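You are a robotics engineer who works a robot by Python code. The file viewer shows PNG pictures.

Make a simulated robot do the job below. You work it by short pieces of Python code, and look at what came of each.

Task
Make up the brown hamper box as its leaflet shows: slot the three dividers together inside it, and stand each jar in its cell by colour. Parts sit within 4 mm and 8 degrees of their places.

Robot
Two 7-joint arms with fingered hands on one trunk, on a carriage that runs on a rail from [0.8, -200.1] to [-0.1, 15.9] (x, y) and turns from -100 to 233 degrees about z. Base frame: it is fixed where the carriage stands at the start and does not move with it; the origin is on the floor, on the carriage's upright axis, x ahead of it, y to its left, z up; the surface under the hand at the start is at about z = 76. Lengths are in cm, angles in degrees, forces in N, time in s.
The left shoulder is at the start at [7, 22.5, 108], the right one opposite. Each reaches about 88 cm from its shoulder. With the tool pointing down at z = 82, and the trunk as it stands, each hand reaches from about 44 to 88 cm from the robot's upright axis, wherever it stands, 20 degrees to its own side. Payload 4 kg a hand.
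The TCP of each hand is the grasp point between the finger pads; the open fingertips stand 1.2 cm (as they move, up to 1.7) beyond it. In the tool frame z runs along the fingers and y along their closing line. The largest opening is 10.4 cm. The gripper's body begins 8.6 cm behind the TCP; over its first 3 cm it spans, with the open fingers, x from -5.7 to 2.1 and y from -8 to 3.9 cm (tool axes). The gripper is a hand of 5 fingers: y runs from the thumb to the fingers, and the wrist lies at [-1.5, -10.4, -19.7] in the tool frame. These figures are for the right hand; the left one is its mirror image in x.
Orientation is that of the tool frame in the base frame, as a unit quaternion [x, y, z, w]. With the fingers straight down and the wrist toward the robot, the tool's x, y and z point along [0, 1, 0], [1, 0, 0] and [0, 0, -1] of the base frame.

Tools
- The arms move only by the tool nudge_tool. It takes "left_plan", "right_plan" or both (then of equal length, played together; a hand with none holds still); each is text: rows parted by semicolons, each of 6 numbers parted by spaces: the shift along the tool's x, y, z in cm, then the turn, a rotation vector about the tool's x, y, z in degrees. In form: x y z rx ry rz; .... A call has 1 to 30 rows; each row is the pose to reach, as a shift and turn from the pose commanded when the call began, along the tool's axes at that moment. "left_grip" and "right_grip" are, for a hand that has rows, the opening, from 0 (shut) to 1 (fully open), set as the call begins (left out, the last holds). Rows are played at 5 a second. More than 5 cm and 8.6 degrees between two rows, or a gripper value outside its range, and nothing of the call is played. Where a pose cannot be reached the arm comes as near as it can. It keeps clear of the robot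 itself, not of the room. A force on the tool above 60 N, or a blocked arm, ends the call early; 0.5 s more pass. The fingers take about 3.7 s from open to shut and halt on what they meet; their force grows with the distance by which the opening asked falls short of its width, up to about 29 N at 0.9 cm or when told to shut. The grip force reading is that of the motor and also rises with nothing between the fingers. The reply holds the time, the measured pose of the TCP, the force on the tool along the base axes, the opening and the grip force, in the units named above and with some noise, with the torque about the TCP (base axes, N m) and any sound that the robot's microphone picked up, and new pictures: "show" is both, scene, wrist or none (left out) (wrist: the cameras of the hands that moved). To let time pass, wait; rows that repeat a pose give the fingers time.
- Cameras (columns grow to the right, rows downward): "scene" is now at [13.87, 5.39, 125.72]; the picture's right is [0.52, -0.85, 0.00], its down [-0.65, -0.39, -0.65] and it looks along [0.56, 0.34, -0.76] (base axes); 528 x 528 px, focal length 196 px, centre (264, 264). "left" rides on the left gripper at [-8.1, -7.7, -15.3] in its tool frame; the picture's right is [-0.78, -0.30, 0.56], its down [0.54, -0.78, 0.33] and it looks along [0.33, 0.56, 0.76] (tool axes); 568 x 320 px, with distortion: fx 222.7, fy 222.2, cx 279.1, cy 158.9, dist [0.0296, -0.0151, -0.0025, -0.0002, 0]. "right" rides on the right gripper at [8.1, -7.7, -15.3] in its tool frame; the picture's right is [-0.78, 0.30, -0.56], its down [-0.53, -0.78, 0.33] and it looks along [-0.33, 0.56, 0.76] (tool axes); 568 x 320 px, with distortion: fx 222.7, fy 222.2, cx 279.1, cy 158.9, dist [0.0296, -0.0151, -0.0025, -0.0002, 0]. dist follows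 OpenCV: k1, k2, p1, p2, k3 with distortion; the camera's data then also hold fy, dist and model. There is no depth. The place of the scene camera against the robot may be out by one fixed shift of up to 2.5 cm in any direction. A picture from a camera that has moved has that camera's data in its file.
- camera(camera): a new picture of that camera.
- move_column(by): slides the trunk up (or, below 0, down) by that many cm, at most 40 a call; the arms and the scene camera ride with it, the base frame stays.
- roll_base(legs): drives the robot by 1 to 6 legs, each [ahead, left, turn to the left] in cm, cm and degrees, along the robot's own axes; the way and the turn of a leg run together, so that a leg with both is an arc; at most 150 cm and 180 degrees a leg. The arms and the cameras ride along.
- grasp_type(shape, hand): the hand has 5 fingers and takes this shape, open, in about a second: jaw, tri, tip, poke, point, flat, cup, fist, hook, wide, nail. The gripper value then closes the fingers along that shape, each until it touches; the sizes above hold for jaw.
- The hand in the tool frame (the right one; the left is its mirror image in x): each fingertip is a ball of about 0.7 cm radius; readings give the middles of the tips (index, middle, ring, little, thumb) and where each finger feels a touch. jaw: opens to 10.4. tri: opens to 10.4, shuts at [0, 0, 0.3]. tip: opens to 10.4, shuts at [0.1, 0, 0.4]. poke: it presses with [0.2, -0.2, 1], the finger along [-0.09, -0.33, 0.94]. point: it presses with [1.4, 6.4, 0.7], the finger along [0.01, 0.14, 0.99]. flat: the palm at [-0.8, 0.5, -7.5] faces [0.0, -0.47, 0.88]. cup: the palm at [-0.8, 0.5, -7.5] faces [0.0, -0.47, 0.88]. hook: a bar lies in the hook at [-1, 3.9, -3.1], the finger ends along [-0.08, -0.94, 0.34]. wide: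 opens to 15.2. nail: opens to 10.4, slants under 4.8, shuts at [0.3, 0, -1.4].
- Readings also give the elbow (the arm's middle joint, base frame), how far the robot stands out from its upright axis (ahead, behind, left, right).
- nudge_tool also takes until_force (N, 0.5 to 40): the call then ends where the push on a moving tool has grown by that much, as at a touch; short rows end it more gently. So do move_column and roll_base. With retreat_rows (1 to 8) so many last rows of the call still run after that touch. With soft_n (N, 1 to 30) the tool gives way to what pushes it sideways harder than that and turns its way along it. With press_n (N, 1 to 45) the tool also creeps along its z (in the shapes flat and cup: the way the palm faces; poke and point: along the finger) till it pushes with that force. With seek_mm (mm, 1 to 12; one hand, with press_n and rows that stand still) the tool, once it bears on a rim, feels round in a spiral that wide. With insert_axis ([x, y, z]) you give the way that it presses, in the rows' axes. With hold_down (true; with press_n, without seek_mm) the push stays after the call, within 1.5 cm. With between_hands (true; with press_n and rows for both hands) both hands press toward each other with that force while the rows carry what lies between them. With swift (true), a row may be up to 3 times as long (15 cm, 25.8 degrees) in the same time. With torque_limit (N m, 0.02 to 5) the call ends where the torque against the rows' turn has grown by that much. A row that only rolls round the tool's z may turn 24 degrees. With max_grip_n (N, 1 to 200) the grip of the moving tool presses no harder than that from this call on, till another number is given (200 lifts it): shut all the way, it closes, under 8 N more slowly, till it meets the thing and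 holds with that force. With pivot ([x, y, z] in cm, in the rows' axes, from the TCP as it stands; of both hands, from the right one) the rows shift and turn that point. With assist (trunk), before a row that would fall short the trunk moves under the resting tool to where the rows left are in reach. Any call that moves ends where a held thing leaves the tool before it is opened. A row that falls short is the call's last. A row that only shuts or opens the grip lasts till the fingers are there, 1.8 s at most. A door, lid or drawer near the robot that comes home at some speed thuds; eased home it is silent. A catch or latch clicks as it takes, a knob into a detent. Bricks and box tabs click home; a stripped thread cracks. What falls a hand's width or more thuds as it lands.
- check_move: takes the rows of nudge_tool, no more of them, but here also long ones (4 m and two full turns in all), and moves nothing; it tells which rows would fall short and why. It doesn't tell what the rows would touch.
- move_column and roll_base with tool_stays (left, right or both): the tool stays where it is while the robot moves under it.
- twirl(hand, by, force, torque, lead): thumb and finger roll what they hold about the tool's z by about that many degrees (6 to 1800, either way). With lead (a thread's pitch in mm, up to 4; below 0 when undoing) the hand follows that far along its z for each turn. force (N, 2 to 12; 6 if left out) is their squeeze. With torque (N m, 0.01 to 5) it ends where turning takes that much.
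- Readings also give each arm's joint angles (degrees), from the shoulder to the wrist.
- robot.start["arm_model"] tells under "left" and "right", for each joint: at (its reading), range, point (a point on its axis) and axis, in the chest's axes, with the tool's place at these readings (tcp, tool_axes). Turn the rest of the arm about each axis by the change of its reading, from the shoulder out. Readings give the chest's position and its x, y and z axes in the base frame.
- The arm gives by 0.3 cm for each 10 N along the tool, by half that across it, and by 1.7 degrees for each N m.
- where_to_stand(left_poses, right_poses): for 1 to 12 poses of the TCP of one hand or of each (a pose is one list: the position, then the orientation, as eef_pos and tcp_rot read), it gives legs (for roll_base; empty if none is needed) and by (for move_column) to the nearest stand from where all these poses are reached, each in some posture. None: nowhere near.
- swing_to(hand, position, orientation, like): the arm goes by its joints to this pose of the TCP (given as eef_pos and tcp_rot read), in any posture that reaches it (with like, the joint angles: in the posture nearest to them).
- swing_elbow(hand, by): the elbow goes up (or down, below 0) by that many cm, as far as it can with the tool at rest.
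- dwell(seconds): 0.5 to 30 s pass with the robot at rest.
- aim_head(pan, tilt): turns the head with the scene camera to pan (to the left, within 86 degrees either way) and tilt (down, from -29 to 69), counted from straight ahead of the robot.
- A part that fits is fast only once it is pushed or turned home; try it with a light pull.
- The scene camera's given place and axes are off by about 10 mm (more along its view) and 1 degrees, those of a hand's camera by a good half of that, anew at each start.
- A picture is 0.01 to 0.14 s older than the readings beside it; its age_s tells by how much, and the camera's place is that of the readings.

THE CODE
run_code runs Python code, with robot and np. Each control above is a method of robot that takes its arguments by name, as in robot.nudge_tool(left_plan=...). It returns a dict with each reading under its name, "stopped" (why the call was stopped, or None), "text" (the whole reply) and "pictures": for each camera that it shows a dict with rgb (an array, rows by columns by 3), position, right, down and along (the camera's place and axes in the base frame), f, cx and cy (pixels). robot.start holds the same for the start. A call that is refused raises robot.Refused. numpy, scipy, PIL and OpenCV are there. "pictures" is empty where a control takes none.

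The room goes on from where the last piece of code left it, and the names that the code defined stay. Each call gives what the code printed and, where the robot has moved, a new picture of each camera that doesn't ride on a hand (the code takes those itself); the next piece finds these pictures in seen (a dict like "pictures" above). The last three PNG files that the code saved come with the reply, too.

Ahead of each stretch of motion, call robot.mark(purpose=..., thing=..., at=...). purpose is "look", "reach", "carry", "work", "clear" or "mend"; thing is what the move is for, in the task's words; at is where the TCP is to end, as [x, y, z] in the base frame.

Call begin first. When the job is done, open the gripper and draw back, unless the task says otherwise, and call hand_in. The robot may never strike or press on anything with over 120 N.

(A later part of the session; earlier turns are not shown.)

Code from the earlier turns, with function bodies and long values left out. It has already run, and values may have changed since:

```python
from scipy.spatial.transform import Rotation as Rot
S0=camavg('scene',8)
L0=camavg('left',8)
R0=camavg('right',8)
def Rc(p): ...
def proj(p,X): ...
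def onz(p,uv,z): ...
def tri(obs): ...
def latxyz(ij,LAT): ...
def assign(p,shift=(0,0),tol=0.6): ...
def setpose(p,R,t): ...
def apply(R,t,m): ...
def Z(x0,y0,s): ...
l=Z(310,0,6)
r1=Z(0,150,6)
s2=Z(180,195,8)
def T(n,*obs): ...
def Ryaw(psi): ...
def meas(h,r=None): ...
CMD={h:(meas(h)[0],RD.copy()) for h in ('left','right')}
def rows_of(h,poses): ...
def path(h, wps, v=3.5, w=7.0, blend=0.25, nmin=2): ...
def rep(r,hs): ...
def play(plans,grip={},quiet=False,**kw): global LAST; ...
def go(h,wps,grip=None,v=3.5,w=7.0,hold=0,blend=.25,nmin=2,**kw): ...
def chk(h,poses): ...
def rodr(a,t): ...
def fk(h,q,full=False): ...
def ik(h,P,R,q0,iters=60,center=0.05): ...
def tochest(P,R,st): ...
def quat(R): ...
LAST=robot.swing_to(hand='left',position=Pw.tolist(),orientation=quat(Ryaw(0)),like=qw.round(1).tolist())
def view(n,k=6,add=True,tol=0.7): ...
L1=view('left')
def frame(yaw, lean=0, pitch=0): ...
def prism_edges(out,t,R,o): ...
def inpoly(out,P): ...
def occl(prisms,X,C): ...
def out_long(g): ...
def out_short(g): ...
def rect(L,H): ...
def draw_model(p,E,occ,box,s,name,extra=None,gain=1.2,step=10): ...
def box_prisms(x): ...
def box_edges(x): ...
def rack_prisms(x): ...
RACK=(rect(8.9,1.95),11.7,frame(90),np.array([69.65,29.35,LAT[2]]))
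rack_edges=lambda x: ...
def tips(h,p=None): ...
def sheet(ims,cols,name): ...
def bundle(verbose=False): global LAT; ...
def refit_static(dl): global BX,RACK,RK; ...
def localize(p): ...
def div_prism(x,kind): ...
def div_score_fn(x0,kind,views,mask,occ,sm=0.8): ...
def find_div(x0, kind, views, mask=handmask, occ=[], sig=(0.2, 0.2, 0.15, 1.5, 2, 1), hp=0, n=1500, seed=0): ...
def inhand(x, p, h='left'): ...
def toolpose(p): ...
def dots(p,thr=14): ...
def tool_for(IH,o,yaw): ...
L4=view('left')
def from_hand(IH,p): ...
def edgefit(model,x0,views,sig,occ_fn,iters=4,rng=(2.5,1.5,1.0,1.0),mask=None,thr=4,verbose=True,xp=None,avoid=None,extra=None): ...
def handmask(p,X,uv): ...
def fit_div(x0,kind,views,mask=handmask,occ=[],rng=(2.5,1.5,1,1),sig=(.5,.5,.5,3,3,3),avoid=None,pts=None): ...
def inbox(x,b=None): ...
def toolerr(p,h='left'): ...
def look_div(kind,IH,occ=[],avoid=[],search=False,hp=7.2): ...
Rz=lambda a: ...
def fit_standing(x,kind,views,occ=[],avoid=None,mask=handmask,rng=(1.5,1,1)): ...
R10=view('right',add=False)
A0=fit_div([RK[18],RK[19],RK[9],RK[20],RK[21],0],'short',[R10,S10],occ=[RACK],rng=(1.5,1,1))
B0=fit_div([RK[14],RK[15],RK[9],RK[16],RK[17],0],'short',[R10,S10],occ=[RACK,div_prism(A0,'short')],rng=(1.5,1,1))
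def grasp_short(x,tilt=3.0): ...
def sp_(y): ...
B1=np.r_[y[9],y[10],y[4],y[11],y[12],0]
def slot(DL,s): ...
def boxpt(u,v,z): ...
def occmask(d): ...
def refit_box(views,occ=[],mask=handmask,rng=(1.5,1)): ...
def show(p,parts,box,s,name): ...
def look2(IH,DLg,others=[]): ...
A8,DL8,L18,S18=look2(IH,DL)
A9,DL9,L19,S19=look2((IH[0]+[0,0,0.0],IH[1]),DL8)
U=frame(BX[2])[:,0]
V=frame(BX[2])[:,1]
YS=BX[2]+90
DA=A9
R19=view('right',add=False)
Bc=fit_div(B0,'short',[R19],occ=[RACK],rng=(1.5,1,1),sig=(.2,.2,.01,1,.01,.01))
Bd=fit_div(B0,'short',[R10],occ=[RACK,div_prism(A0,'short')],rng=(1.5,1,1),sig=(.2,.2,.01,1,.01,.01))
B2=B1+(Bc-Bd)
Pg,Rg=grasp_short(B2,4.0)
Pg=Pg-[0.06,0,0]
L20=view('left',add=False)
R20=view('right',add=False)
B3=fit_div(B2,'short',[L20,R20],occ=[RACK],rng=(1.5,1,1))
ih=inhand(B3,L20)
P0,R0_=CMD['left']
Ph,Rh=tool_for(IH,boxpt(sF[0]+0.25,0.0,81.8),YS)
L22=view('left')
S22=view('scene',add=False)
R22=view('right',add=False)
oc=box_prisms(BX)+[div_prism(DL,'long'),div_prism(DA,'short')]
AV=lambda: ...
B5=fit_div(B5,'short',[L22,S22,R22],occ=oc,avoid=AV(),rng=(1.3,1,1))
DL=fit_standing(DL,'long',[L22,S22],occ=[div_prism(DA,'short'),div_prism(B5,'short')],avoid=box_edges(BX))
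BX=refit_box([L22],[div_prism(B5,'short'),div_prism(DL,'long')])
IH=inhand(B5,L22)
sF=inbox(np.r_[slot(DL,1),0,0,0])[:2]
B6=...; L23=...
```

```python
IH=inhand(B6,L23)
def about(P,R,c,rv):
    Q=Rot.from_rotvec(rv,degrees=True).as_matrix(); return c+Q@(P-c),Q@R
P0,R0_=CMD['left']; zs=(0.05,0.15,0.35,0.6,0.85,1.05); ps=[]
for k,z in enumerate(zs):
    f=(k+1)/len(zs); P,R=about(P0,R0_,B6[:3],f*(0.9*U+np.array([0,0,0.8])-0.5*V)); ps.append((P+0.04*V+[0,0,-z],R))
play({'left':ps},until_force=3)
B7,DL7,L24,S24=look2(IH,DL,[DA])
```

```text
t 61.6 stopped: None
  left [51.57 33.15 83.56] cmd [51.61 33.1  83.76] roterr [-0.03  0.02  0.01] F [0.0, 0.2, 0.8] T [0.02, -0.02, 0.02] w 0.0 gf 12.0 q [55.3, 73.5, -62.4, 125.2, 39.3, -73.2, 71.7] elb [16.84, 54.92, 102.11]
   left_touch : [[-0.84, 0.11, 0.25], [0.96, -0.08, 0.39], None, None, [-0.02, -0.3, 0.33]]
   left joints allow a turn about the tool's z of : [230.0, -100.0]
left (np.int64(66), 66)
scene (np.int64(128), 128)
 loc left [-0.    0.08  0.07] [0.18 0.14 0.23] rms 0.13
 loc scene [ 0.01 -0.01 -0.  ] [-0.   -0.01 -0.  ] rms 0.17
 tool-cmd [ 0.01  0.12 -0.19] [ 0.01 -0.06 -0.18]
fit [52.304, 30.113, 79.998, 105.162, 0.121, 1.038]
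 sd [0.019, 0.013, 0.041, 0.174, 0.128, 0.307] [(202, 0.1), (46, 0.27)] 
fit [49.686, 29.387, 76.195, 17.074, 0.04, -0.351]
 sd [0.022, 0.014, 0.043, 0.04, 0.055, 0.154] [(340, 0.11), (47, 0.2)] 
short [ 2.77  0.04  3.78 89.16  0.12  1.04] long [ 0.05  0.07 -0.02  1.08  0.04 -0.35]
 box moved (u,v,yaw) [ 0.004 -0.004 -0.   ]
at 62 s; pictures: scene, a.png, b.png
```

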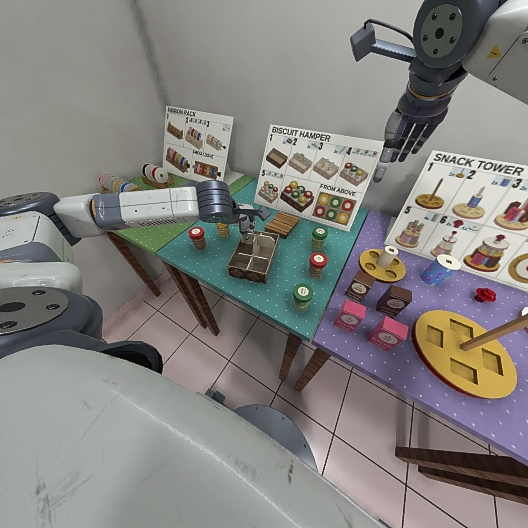

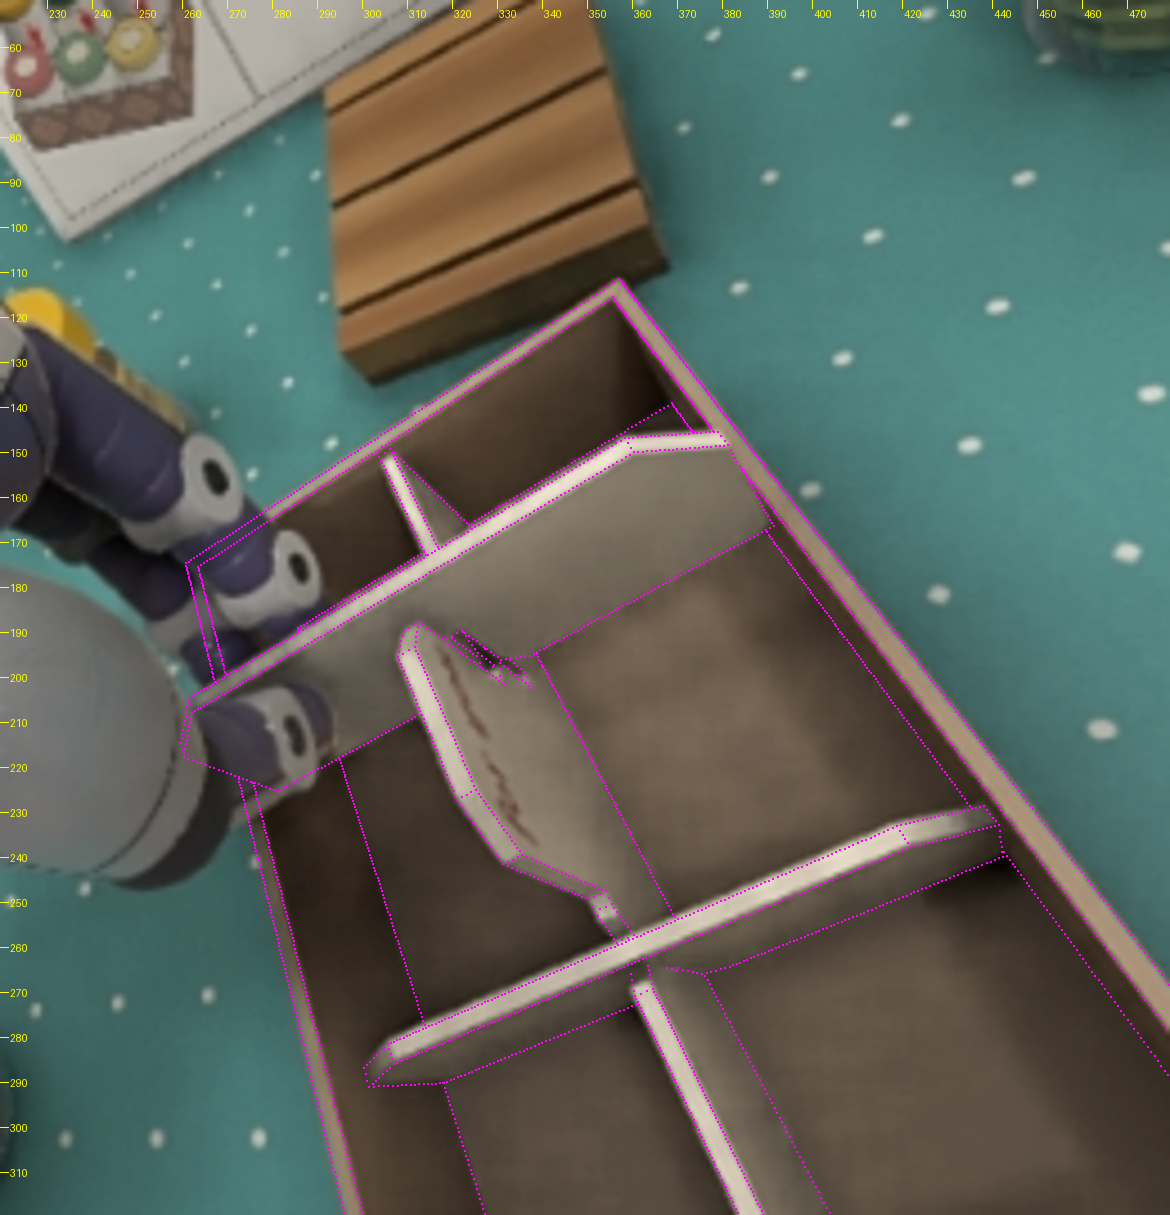

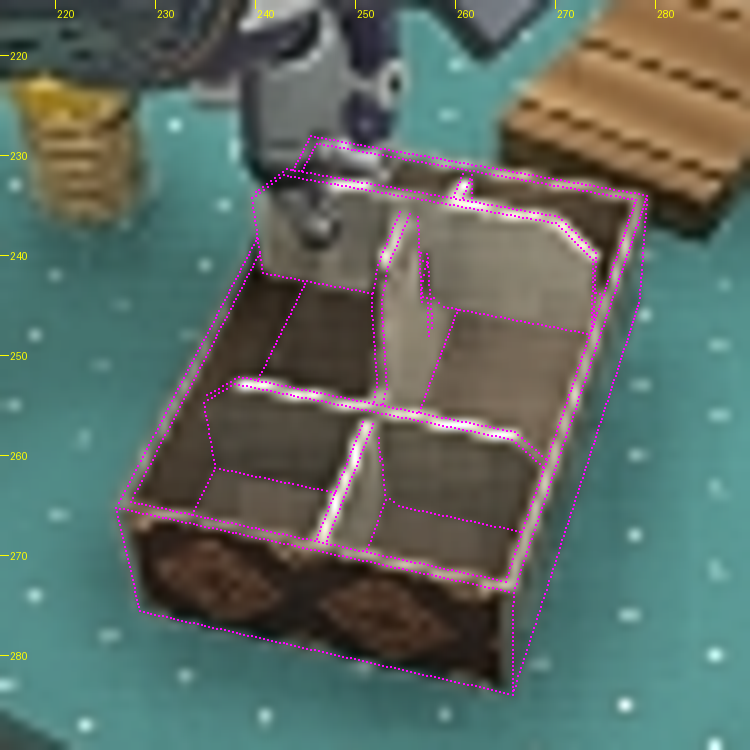

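```python
IH=inhand(B7,L24)
P0,R0_=CMD['left']; zs=(0.15,0.45,0.8,1.15,1.45,1.7,1.95,2.25,2.6,2.95); ps=[]
robot.mark(purpose='work',thing='second short divider',at=(P0-[0,0,3.9]).tolist())
for k,z in enumerate(zs):
    f=min(1,(k+1)/4); P,R=about(P0,R0_,B7[:3],f*(0.6*U+np.array([0,0,0.6]))); ps.append((P+f*0.11*U+[0,0,-z],R))
play({'left':ps},until_force=4)
B8,DL8,L25,S25=look2(IH,DL,[DA])
```

```text
t 64.0 stopped: None
  left [51.59 33.03 80.87] cmd [51.7  33.08 80.84] roterr [ 0.   -0.06  0.01] F [-0.6, -0.5, 0.0] T [0.0, 0.01, 0.02] w 0.0 gf 11.5 q [54.6, 72.5, -66.7, 124.1, 34.9, -71.5, 74.8] elb [17.09, 54.48, 101.65]
   left_touch : [[-0.93, -0.04, 0.31], [0.99, 0.02, 0.44], None, None, [-0.01, -0.3, 0.29]]
   left joints allow a turn about the tool's z of : [230.0, -100.0]
left (np.int64(59), 59)
scene (np.int64(131), 131)
 loc left [-0.06  0.02 -0.12] [-0.01  0.03  0.08] rms 0.16
 loc scene [-0.01 -0.01 -0.02] [-0.01 -0.   -0.01] rms 0.17
 tool-cmd [-0.04  0.01 -0.01] [-0.11 -0.09  0.05]
fit [52.369, 30.019, 77.296, 105.895, -0.127, 0.896]
 sd [0.024, 0.014, 0.05, 0.189, 0.161, 0.323] [(186, 0.1), (34, 0.25)] 
fit [49.682, 29.344, 76.208, 16.416, 2.998, -0.321]
 sd [0.017, 0.011, 0.034, 0.035, 0.052, 0.134] [(353, 0.1), (52, 0.18)] 
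short [ 2.81 -0.07  1.08 89.9  -0.13  0.9 ] long [ 0.04  0.03 -0.01  0.42  3.   -0.32]
 box moved (u,v,yaw) [ 0.006 -0.005 -0.008]
at 64 s; pictures: scene, a.png, b.png
```

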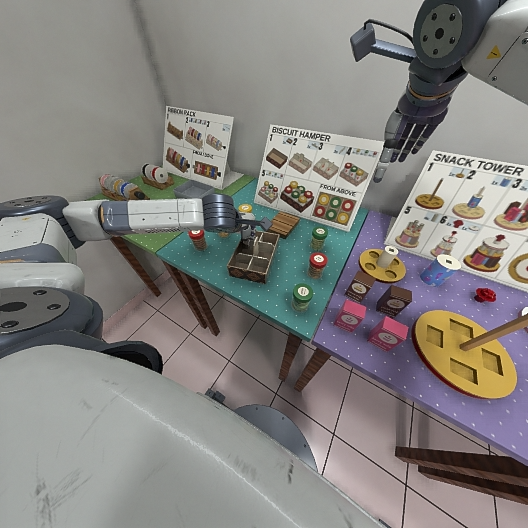

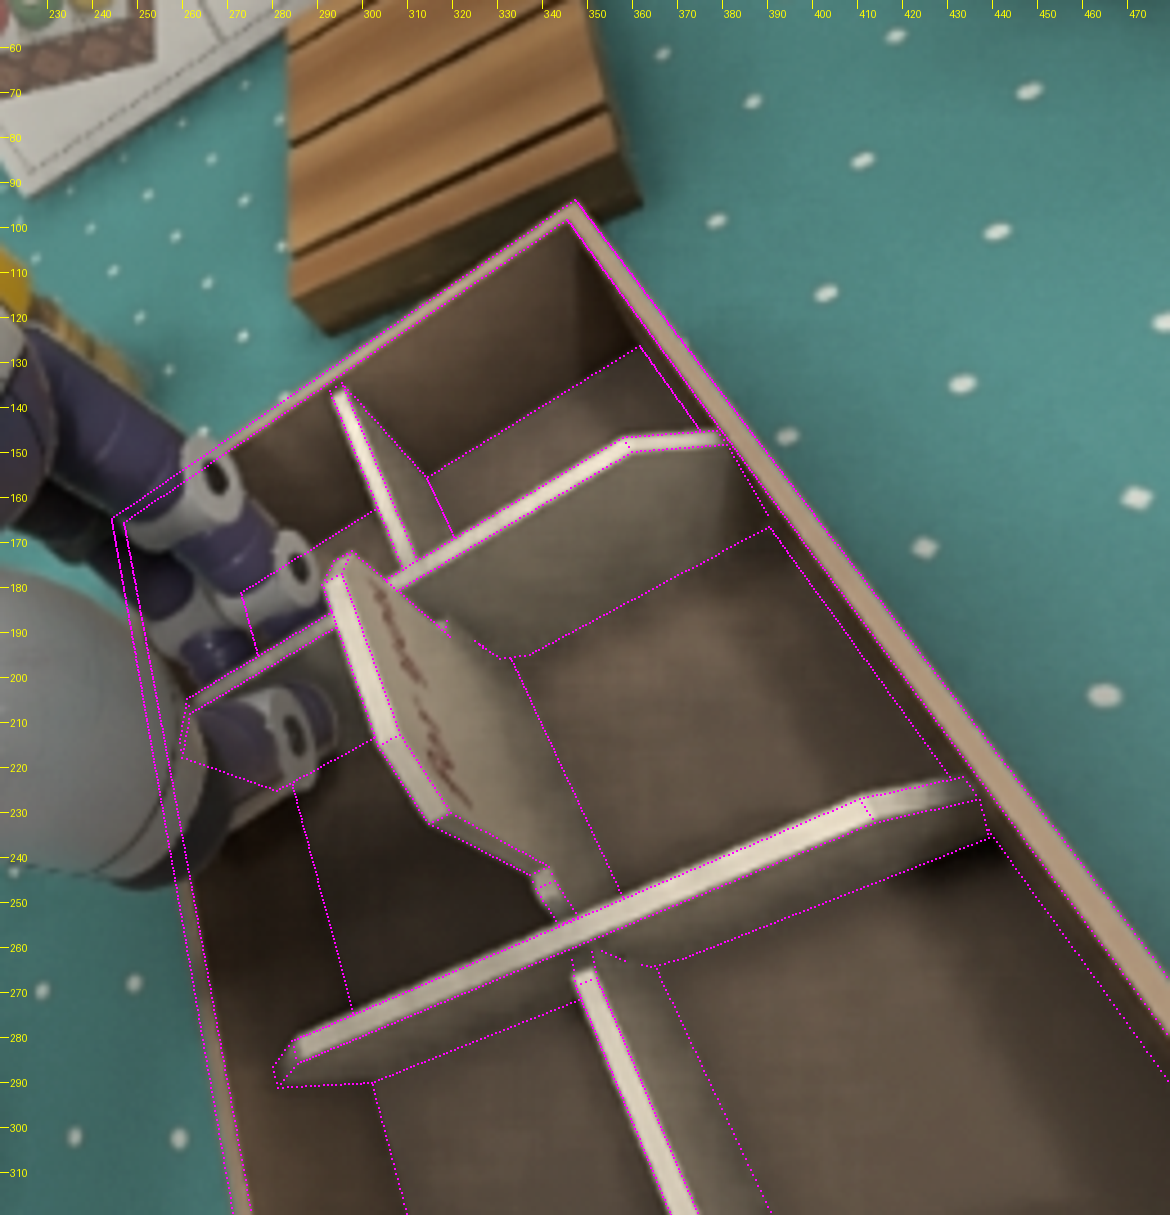

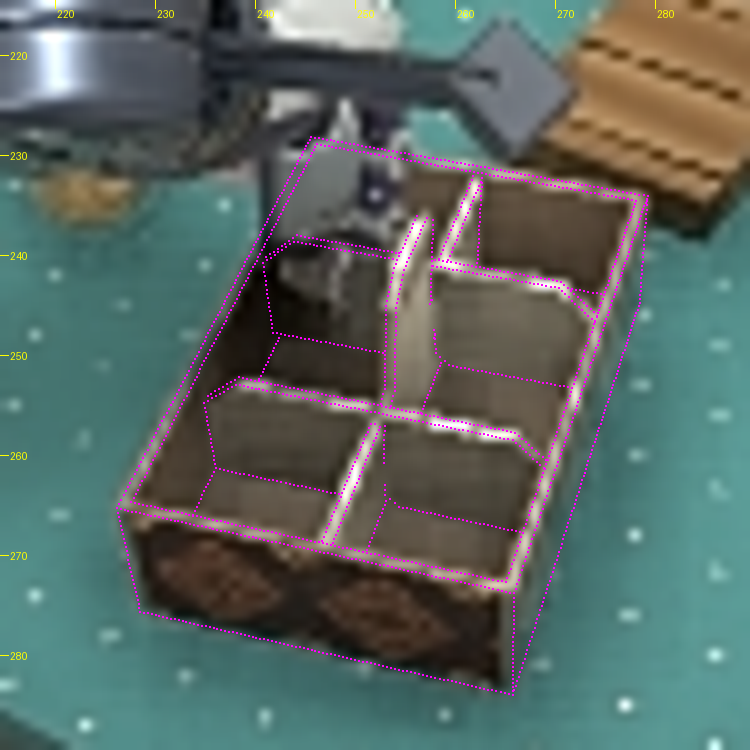

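```python
P0,R0_=CMD['left']
play({'left':[(P0+0.08*V+0.05*U+[0,0,-z],R0_) for z in (0.15,0.4,0.65,0.85,1.0,1.1,1.2,1.2,1.2)]},until_force=3)
B9,DL9,L26,S26=look2(IH,DL8*[1,1,1,1,.5,0],[DA])
```

```text
t 66.0 stopped: stopped in row 7 (left hand): the force on the tool changed by as much as was asked; the commanded pose now lies on the row's line, as far along as the tool got
  left [51.74 33.28 80.01] cmd [51.74 33.28 80.01] roterr [0.07 0.04 0.01] F [-0.5, 0.3, 0.8] T [-0.01, 0.01, -0.01] w 0.0 gf 12.2 q [53.5, 72.3, -67.0, 123.3, 33.7, -70.3, 75.2] elb [16.96, 54.1, 101.47]
   left_touch : [[-0.86, 0.0, 0.34], [0.93, -0.08, 0.38], None, None, [-0.02, -0.31, 0.28]]
   left joints allow a turn about the tool's z of : [230.0, -100.0]
   stopped in row 7 (left hand) : the force on the tool changed by as much as was asked; the commanded pose now lies on the row's line, as far along as the tool got
left (np.int64(56), 56)
scene (np.int64(132), 132)
 loc left [0.03 0.08 0.01] [-0.04  0.12  0.02] rms 0.2
 loc scene [ 0.   -0.03 -0.  ] [-0.01 -0.01 -0.01] rms 0.18
 tool-cmd [ 0.03  0.01 -0.12] [-0.11 -0.05  0.05]
fit [52.479, 30.23, 76.228, 105.458, 0.391, 0.166]
 sd [0.037, 0.014, 0.074, 0.187, 0.189, 0.302] [(173, 0.1), (36, 0.25)] 
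fit [49.716, 29.455, 76.237, 16.666, 0.142, -0.227]
 sd [0.02, 0.015, 0.037, 0.041, 0.065, 0.127] [(342, 0.1), (54, 0.2)] 
short [ 2.97  0.11  0.01 89.46  0.39  0.17] long [ 0.1   0.12  0.02  0.67  0.14 -0.23]
 box moved (u,v,yaw) [ 0.058  0.018 -0.042]
at 66 s; pictures: scene, a.png, b.png
```

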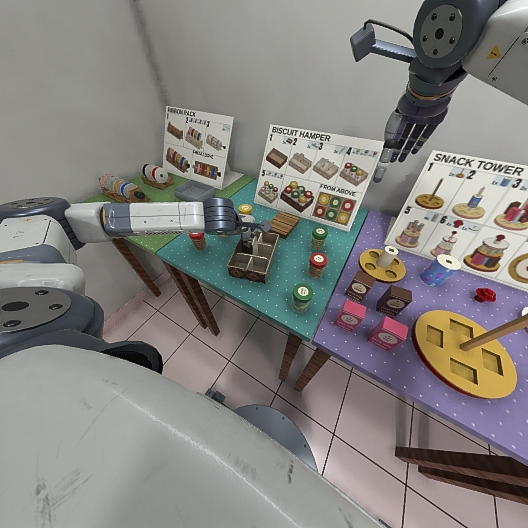

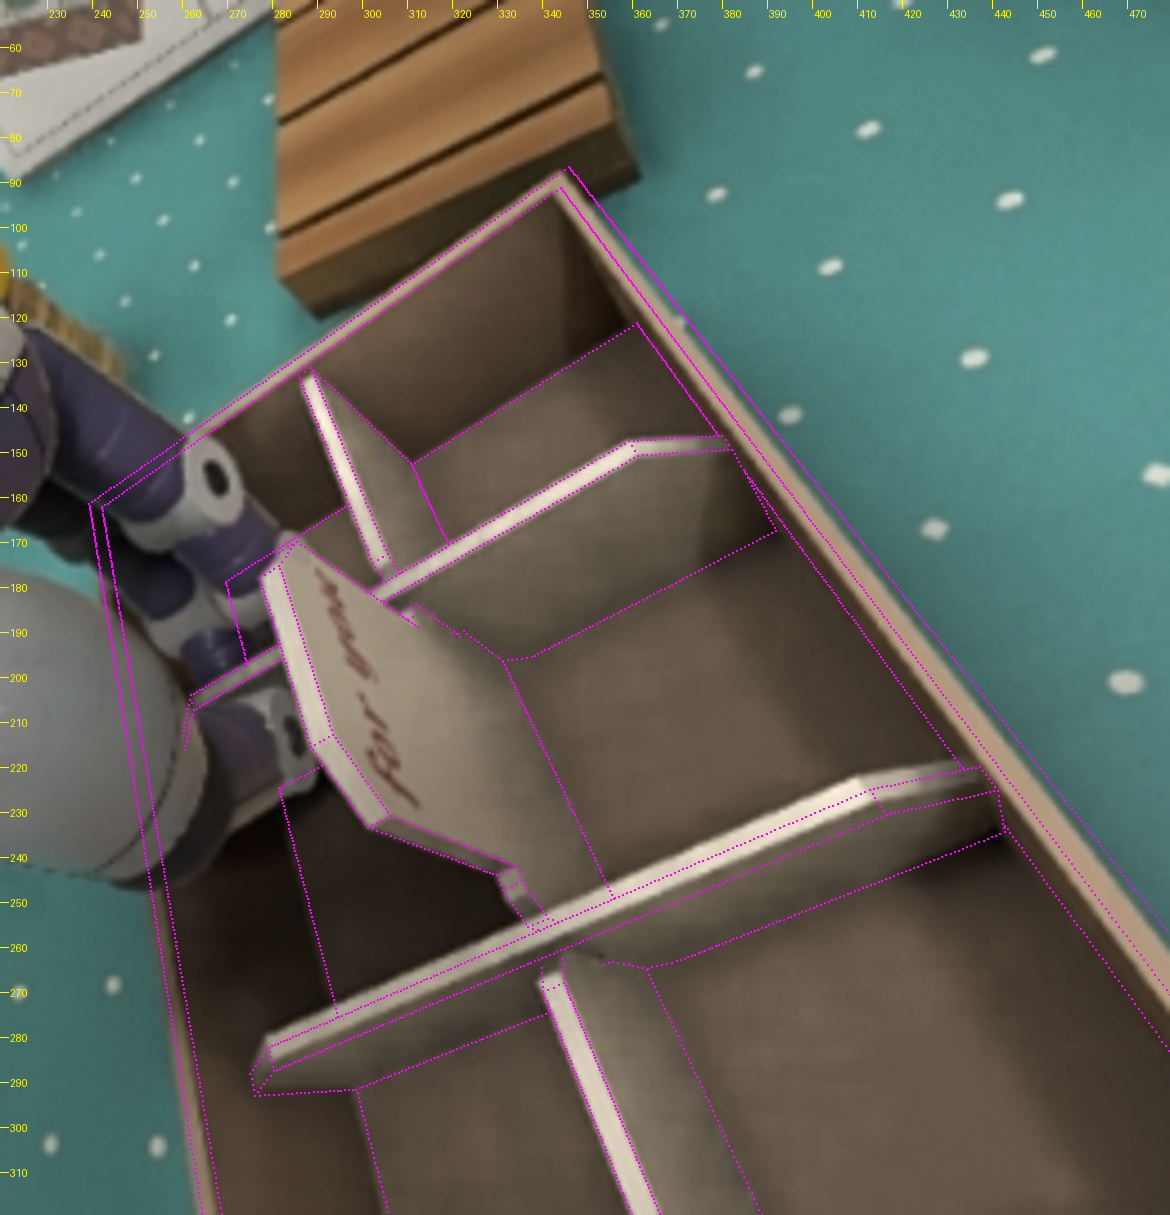

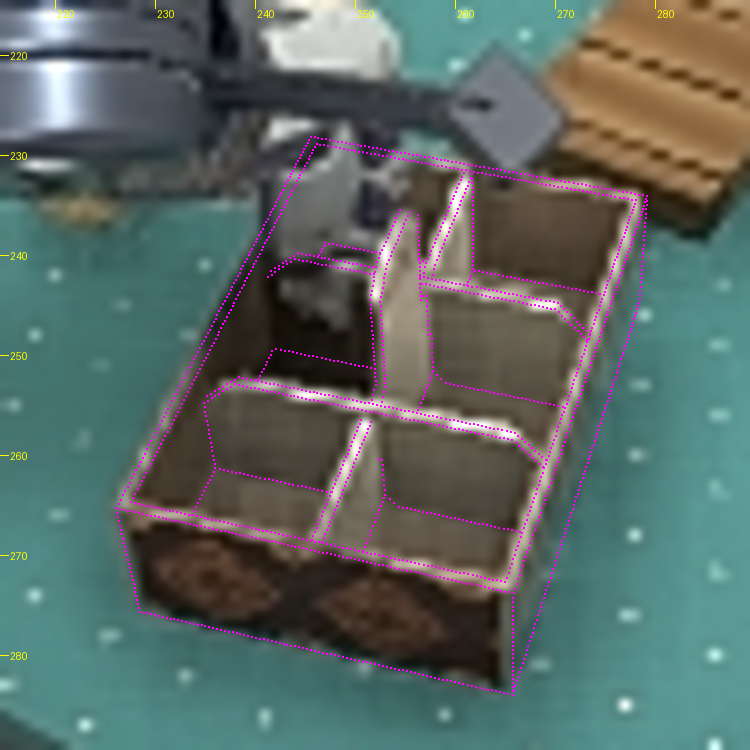

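```python
J={}
J['G1']=T('G1',(S0,s2(1123,288)),(R0,r1(960,163)))
J['R1']=T('R1',(S0,s2(1111,507)),(R0,r1(819,676)))
J['Y1']=T('Y1',(S0,s2(522,101)),(L0,l(112,553)))
J['Y2']=T('Y2',(S0,s2(331,191)),(L0,l(157,787)))
J['R2']=T('R2',(S0,s2(127,291)),(L0,np.array([691/2-.5,353/2-.5])))
J['G2']=onz(S0,s2(987,771),J['Y2'][2]); print(J['G2'])
def circ(c,r,n=36,R=np.eye(3)):
    th=np.linspace(0,2*np.pi,n+1); P=np.array(c)+r*np.c_[np.cos(th),np.sin(th),0*th]@R.T; return [(P[i],P[i+1]) for i in range(n)]
def jar_lines(c,rl=2.43,hl=1.45,rb=2.3,H=7.35,R=np.eye(3)): return circ(c,rl,R=R)+circ(c,1.28,R=R)+circ(c-R[:,2]*hl,rl,R=R)+circ(c-R[:,2]*H,rb,R=R)
E=sum([jar_lines(c) for c in J.values()],[])
sheet([draw_model(L1,E,[],(450,155,545,235),7,None),draw_model(L0,E,[],(310,75,390,205),5,None),draw_model(L0,E,[],(490,0,568,60),8,None),draw_model(L4,E,[],(245,50,400,140),5,None)],2,'a.png')
cell=lambda i,j,z:boxpt(i*5.75,j*2.88,z)
qL=np.array(LAST['left_joint angles']); qR=np.array(LAST['right_joint angles']); print(LAST['chest position'])
def trial(h,q,seq,dz=0):
    for P,psi in seq:
        q,e,mg,pts=ik(h,*tochest(P,Ryaw(psi),(0,dz,0)),q); print(' ',h,np.round(P,1),psi,q.round(0),'err %.2f margin %.0f'%(e,mg),pts[3].round(0))
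trial('left',qL,[(J['Y2'],40),(J['Y2'],67),(cell(-1,1,91),67),(cell(-1,1,83),67)])
trial('left',qL,[(J['Y2'],-40),(J['Y2'],-100),(cell(-1,1,91),-125),(cell(-1,1,83),-125)])
trial('left',qL,[(J['Y1'],30),(cell(1,-1,91),54),(cell(1,-1,83),54),(cell(-1,-1,91),-35),(J['G2'],-30),(J['G2'],0)])
trial('right',qR,[(J['G1'],25),(cell(0,-1,91),25),(cell(0,-1,83),25),(J['R1'],50),(cell(-1,-1,91),90),(cell(-1,-1,83),90),(J['G2'],35),(cell(0,1,93),35),(cell(0,1,83),35),(cell(0,1,83),45),(cell(-1,-1,83),-35)])
```

```text
G1 [65.82 14.26 83.1 ] [[0.1, 0.0], [-0.1, -0.0]]
R1 [54.   10.28 83.13] [[-0.0, -0.0], [0.0, 0.0]]
Y1 [64.29 43.11 83.02] [[0.0, -0.0], [0.0, 0.1]]
Y2 [54.18 46.18 83.12] [[0.0, -0.0], [0.0, 0.1]]
R2 [44.6  49.06 83.04] [[-0.1, 0.1], [-0.0, -0.2]]
[41.41836515  9.52348003 83.11637698]
[-0.0, -0.08, 108.05]
  left [54.2 46.2 83.1] 40 [ 61.  75. -65. 107.  47. -77.  74.] err 0.00 margin 37 [17. 55. -4.]
  left [54.2 46.2 83.1] 67 [ 75.  68. -80. 102.  47. -94. 100.] err 0.00 margin 21 [21. 53. -3.]
  left [43.3 30.5 91. ] 67 [ 115.   58. -113.  131.   73. -108.  135.] err 0.00 margin 7 [25. 50.  8.]
  left [43.3 30.5 83. ] 67 [  95.   59. -107.  130.   59. -107.  138.] err 0.00 margin 8 [26. 51.  1.]
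  left [54.2 46.2 83.1] -40 [ 53.  77. -54.  85. 105. -60. -41.] err 0.00 margin 55 [15. 55. -5.]
  left [54.2 46.2 83.1] -100 [  73.   58.  -69.   53.  115. -100. -104.] err 0.00 margin 15 [26. 50. -5.]
  left [43.3 30.5 91. ] -125 [ 83.  66. -77.  98. 126. -98. -89.] err 0.00 margin 17 [22. 53. -1.]
  left [43.3 30.5 83. ] -125 [ 72.  66. -76.  97. 119. -92. -94.] err 0.00 margin 23 [22. 53. -4.]
  left [64.3 43.1 83. ] 30 [ 68.  60. -67.  87.  48. -72.  59.] err 0.00 margin 43 [25. 51. -6.]
  left [56.  28.1 91. ] 54 [ 104.   49. -104.  109.   64.  -99.  112.] err 0.00 margin 16 [30. 47.  5.]
  left [56.  28.1 83. ] 54 [  90.   49. -100.  108.   53.  -97.  114.] err 0.00 margin 18 [31. 47. -0.]
  left [44.9 25.  91. ] -35 [ 84.  79. -78. 129.  82. -60.  18.] err 0.00 margin 15 [15. 55. -1.]
  left [41.4  9.5 83.1] -30 [ 71.  51. -82. 138.  46. -74.  59.] err 0.00 margin 6 [29. 48. -7.]
  left [41.4  9.5 83.1] 0 [ 85.  40. -97. 139.  43. -92. 100.] err 0.00 margin 5 [34. 43. -3.]
  right [65.8 14.3 83.1] 25 [  91.   -3. -102.   60. -111.   53. -130.] err 0.00 margin 20 [ 41. -19.   0.]
  right [50.4 26.5 91. ] 25 [ 103.  -17.  -99.   73. -110.   67. -108.] err 0.00 margin 6 [ 38. -11.   7.]
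  right [50.4 26.5 83. ] 25 [  93.  -17. -102.   72. -120.   65. -104.] err 0.00 margin 6 [ 39. -11.   1.]
  right [54.  10.3 83.1] 50 [  96.   14. -106.   94. -110.   45. -139.] err 0.00 margin 33 [ 40. -29.   3.]
  right [44.9 25.  91. ] 90 [  88.   -7.  -82.   77.  -89.   61. -172.] err 8.54 margin 0 [ 41. -17.  -1.]
  right [44.9 25.  83. ] 90 [  84.   -6.  -91.   76.  -90.   51. -172.] err 9.28 margin 0 [ 40. -17.  -4.]
  right [41.4  9.5 83.1] 35 [  96.   13. -104.  119. -130.   68.  -96.] err 0.00 margin 25 [ 40. -28.   3.]
  right [48.9 32.1 93. ] 35 [ 103.  -23.  -96.   62. -106.   64. -121.] err 1.33 margin 0 [37. -7.  7.]
  right [48.9 32.1 83. ] 35 [  89.  -23. -100.   62. -119.   61. -118.] err 1.93 margin 0 [38. -7. -1.]
  right [48.9 32.1 83. ] 45 [  90.  -22. -100.   63. -114.   54. -129.] err 0.00 margin 1 [38. -8. -0.]
  right [44.9 25.  83. ] -35 [  91.  -23. -102.   61. -112.  103.  -53.] err 11.30 margin 0 [38. -7.  0.]
at 66 s; pictures: a.png
```

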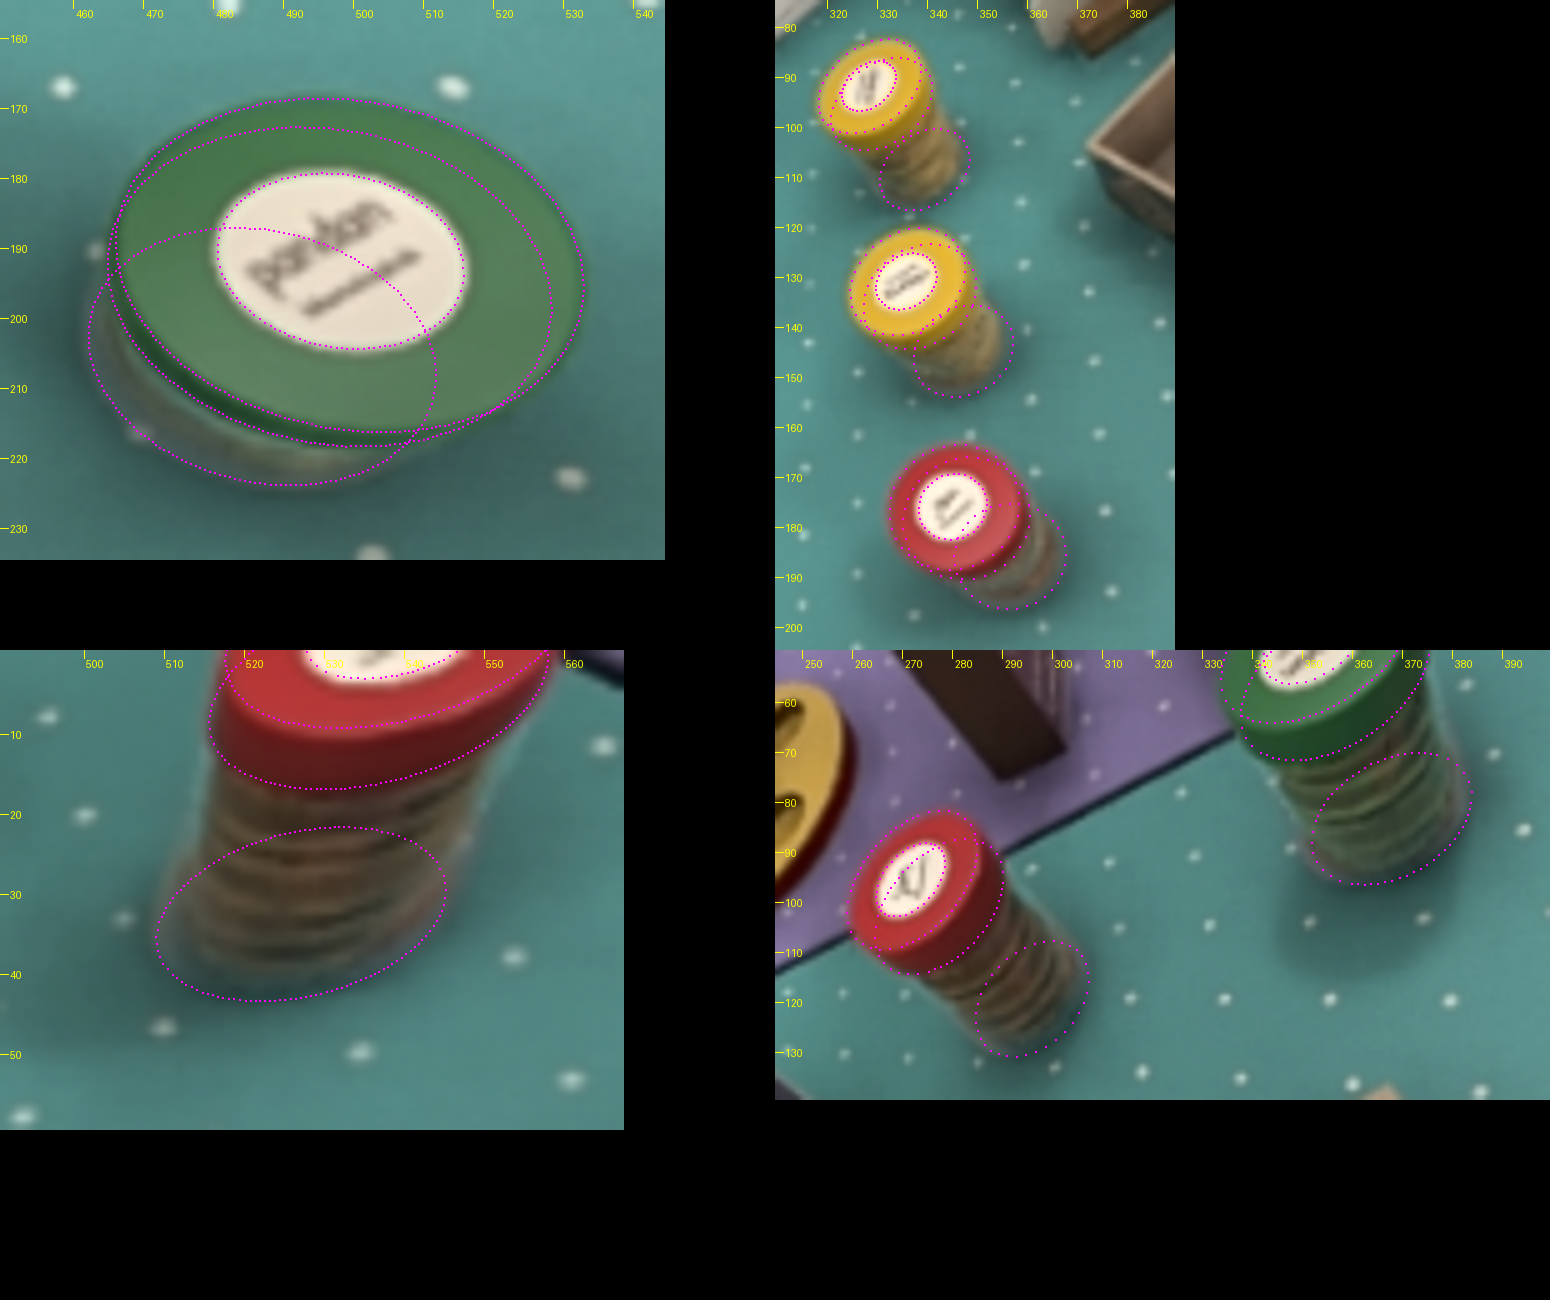

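```python
P0,R0_=CMD['left']
robot.mark(purpose='clear',thing='second short divider',at=(P0+[0,0,8.5]).tolist())
ps=[(P0,R0_)]*6+path('left',[(P0+[0,0,3],R0_),(P0+0.3*V+[0,0,8.5],R0_)],v=1.8)
play({'left':ps},{'left':0.16})
L27=view('left'); S27=view('scene',add=False); localize(L27); localize(S27); toolerr(L27)
DB=B9; DL=DL9
BX=refit_box([L27,S27],[div_prism(DL,'long')],rng=(2.2,1.5,1,1))
def fit_grid(views,mask=handmask):
    global DL,DA,DB
    DL=find_div(DL,'long',views,mask=mask,occ=box_prisms(BX)+[div_prism(DA,'short'),div_prism(DB,'short')],sig=(.08,.08,.02,.7,1.7,.2),n=400)
    DA=find_div(DA,'short',views,mask=mask,occ=box_prisms(BX)+[div_prism(DL,'long'),div_prism(DB,'short')],sig=(.15,.1,.03,1.5,1.7,.2),n=500)
    DB=find_div(DB,'short',views,mask=mask,occ=box_prisms(BX)+[div_prism(DL,'long'),div_prism(DA,'short')],sig=(.1,.1,.03,1.5,1.7,.2),n=400)
    print('long',inbox(DL),'\nnear',inbox(DA),'\nfar',inbox(DB))
fit_grid([L27,S27])
show(L27,[(DB,'short'),(DL,'long'),(DA,'short')],(230,80,490,320),5,'a.png')
JT=83.1
for k in J: J[k][2]=JT
up=lambda P,z:np.r_[P[:2],z]
chk('left',[(up(J['G1'],88),Ryaw(-40)),(up(J['G1'],82.7),Ryaw(-40)),(up(J['G1'],90),Ryaw(-40)),(cell(0,1,94),Ryaw(10)),(cell(0,1,83),Ryaw(10)),(cell(0,1,90),Ryaw(10)),(up(J['G2'],90),Ryaw(-35)),(up(J['G2'],82.7),Ryaw(-35)),(up(J['R1'],82.7),Ryaw(-35)),(up(J['R1'],91),Ryaw(-35))])
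```

```text
t 69.7 stopped: None
  left [51.48 33.72 88.43] cmd [51.66 33.57 88.51] roterr [ 0.   -0.06  0.01] F [-1.1, 0.6, -0.8] T [-0.02, 0.01, -0.02] w 1.87 gf 0.0 q [61.4, 74.3, -60.0, 126.2, 46.3, -78.6, 68.4] elb [17.13, 55.03, 103.66]
   left joints allow a turn about the tool's z of : [230.0, -100.0]
left (np.int64(85), 85)
scene (np.int64(139), 139)
 loc left [0.06 0.09 0.11] [0.   0.07 0.07] rms 0.21
 loc scene [-0.   -0.02 -0.02] [-0.01 -0.   -0.01] rms 0.18
 tool-cmd [-0.16  0.1  -0.1 ] [-0.17 -0.07  0.02]
 box moved (u,v,yaw) [0.039 0.117 0.22 ]
fit [49.693, 29.431, 76.328, 16.721, 0.033, -0.094]
 sd [0.031, 0.018, 0.075, 0.048, 0.061, 0.244] [(322, 0.11), (55, 0.18)] 
fit [46.992, 28.645, 76.206, 106.399, -0.212, -0.608]
 sd [0.009, 0.027, 0.035, 0.072, 0.085, 0.469] [(219, 0.15), (59, 0.25)] 
fit [52.485, 30.257, 76.117, 105.517, 0.188, -0.168]
 sd [0.015, 0.022, 0.047, 0.164, 0.141, 0.444] [(185, 0.15), (49, 0.25)] 
long [ 0.03 -0.01  0.11  0.5   0.03 -0.09] 
near [-2.78 -0.01 -0.01 90.18 -0.21 -0.61] 
far [ 2.94  0.   -0.1  89.3   0.19 -0.17]
every row is in reach
left fingertips at the last pose, as now bent (base frame): [[54.7, 8.7, 90.5], [55.8, 10.1, 90.5], [54.8, 12.7, 96.4], [55.4, 13.7, 97.1], [52.7, 11.2, 90.6]]
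at 70 s; pictures: scene, a.png
```

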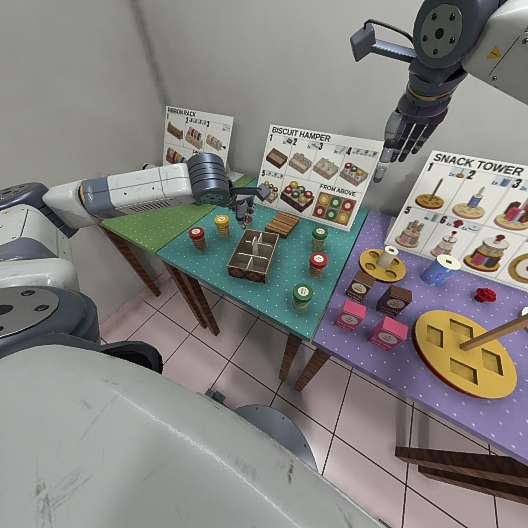

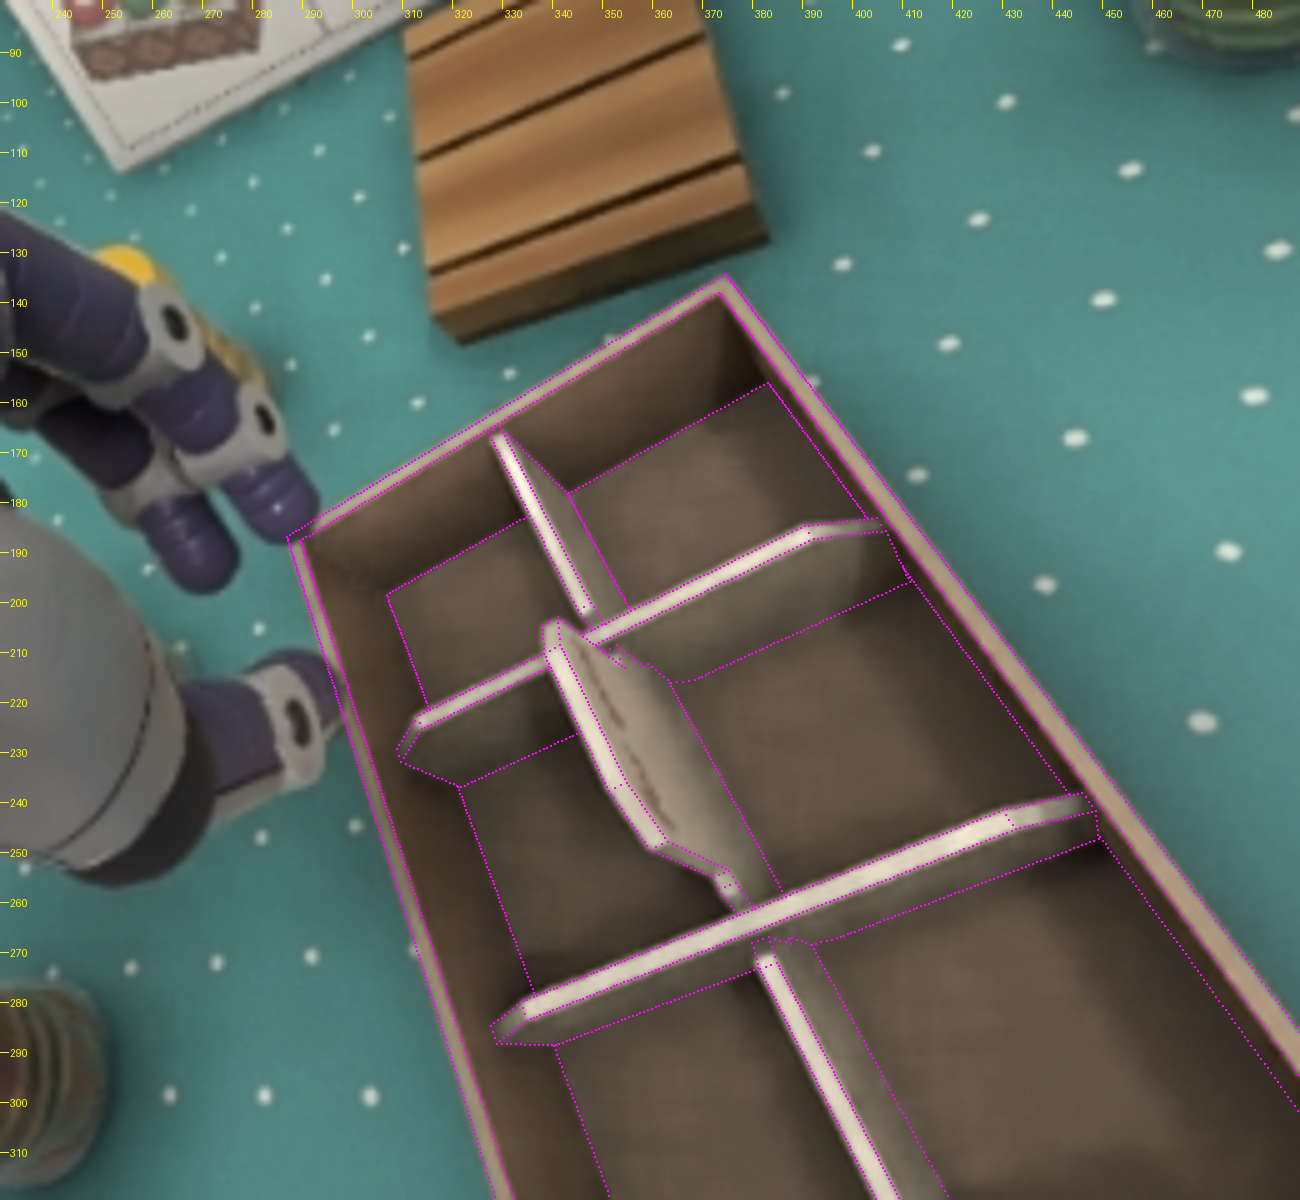

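```python
U=frame(BX[2])[:,0]; V=frame(BX[2])[:,1]
RL,HL,RB,HJ,RLAB=2.43,1.45,2.3,7.28,1.31
def jarR(x): return Rot.from_rotvec([x[3],x[4],0],degrees=True).as_matrix() if len(x)>3 else np.eye(3)
def jar_edges(x,n=40,body=False):
    R=jarR(x); c=np.array(x[:3]); return circ(c,RL,n,R)+circ(c,RLAB,24,R)+circ(c-R[:,2]*HL,RL,n,R)+(circ(c-R[:,2]*HJ,RB,n,R) if body else [])
def jar_prisms(x):
    R=jarR(x); c=np.array(x[:3]); th=np.linspace(0,2*np.pi,24,endpoint=False); F=R@np.array([[1,0,0],[0,0,-1],[0,1,0.]])
    return [([(r*np.cos(t),r*np.sin(t)) for t in th],h,F,c-R[:,2]*h/2) for r,h in ((RL-.02,HL),(RB-.05,HJ))]
def tipmask(p,X,uv):
    if 'state' not in p: return np.ones(len(X),bool)
    P,R=p['state']['left']; ok=np.ones(len(X),bool); T_=p['tips']['left']; B=[]
    for k in (0,1):
        base=np.array([T_[k][0]*1.1,4.0,-4.5]); B+=[(T_[k]+(base-T_[k])*f,r) for f,r in ((0,.8),(.25,1.0),(.5,1.1),(.75,1.2),(1,1.3))]
    base=np.array([0,-4.6,-5.0]); B+=[(T_[4]+(base-T_[4])*f+[0,-.8*np.sin(f*np.pi),0],r) for f,r in ((0,.95),(.25,1.1),(.5,1.2),(.75,1.5),(1,1.7))]
    B+=[(np.array([1,0,-8]),3.2),(np.array([1,-2,-11]),4)]
    if p['name']!='left': B+=[(np.array([1.5,-8,-17]),6),(np.array([-8.5,-8.3,-16.3]),3),(np.array([-4.5,-8.3,-17]),2)]
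    d=p['position']-X; d/=np.linalg.norm(d,axis=1)[:,None]
    for c,r in B:
        w=P+R@c-X; s=(w*d).sum(1); ok&=~((s>-r)&((w*w).sum(1)-s*s<r*r))
    return ok
def fit_jar(x0,views,occ=[],sig=(.4,.4,.2,2,2),rng=(3,2,1.3,1),verbose=True):
    return edgefit(lambda x:jar_edges(x,24),x0,views,sig[:len(x0)],lambda x:jar_prisms(x)+occ,mask=tipmask,rng=rng,iters=len(rng),verbose=verbose,thr=6)
def circ(c,r,n=36,R=np.eye(3)):
    r=r/(1-(np.pi/n)**2/3); th=np.linspace(0,2*np.pi,n+1); P=np.array(c)+r*np.c_[np.cos(th),np.sin(th),0*th]@R.T; return [(P[i],P[i+1]) for i in range(n)]
def looks(*names):
    vs=[view(n,add=False,k=4) for n in names]
    for v in vs: localize(v)
    return vs
def around(p,X,w,h=None):
    u,v=proj(p,X); h=h or w; return (int(u-w),int(v-h),int(u+w),int(v+h))
def jar_pics(x,vs,name='a.png',E2=[],oc2=[]):
    ex=[(c,0.62) for c in tips('left')[[0,1,4]]]
    ims=[draw_model(p,jar_edges(x,body=True)+E2,jar_prisms(x)+oc2,around(p,np.array(x[:3])-[0,0,3],w),350/w,None,extra=ex,step=20) for p in vs for w in [{'left':88,'scene':35,'right':50}[p['name']]]]
    sheet(ims,2,name)
Rg=Ryaw(-40); Pg=up(J['G1'],JT-0.42); P0,R0_=CMD['left']
robot.mark(purpose='reach',thing='green jar',at=Pg.tolist())
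go('left',[(up(P0*.2+Pg*.8,89),Rg),(up(Pg,87.5),Rg),(up(Pg,85.3),Rg)],grip=0.68,v=2.6,w=7)
vs=looks('left','right'); toolerr(vs[0]); print(LAST['left_fingertips'])
j=fit_jar(J['G1'],vs,sig=(.4,.4,.03)); jar_pics(j,vs)
```

```text
t 72.7 stopped: None
  left [65.99 14.34 85.17] cmd [65.82 14.26 85.3 ] roterr [ 0.05 -0.1   0.05] F [-0.1, 0.4, 0.9] T [-0.03, -0.01, 0.01] w 6.86 gf 0.0 q [71.6, 37.3, -66.2, 83.4, 72.7, -63.1, 1.6] elb [34.01, 41.48, 99.61]
   left joints allow a turn about the tool's z of : [80.0, -70.0]
left (np.int64(40), 40)
right (np.int64(38), 39)
 loc left [-0.08 -0.02 -0.06] [-0.08  0.01  0.03] rms 0.15
 loc right [0. 0. 0.] [-0.   -0.    0.02] rms 0.1
 tool-cmd [ 0.18  0.01 -0.07] [ 0.03 -0.18 -0.06]
[[-0.93, 4.13, 0.38], [0.9, 4.26, 0.45], [2.51, -0.68, -5.46], [3.6, -0.74, -6.26], [-0.04, -4.38, 0.27]]
fit [65.782, 14.22, 83.108]
 sd [0.012, 0.006, 0.021] [(125, 0.16), (25, 0.19)]
at 73 s; pictures: scene, a.png
```

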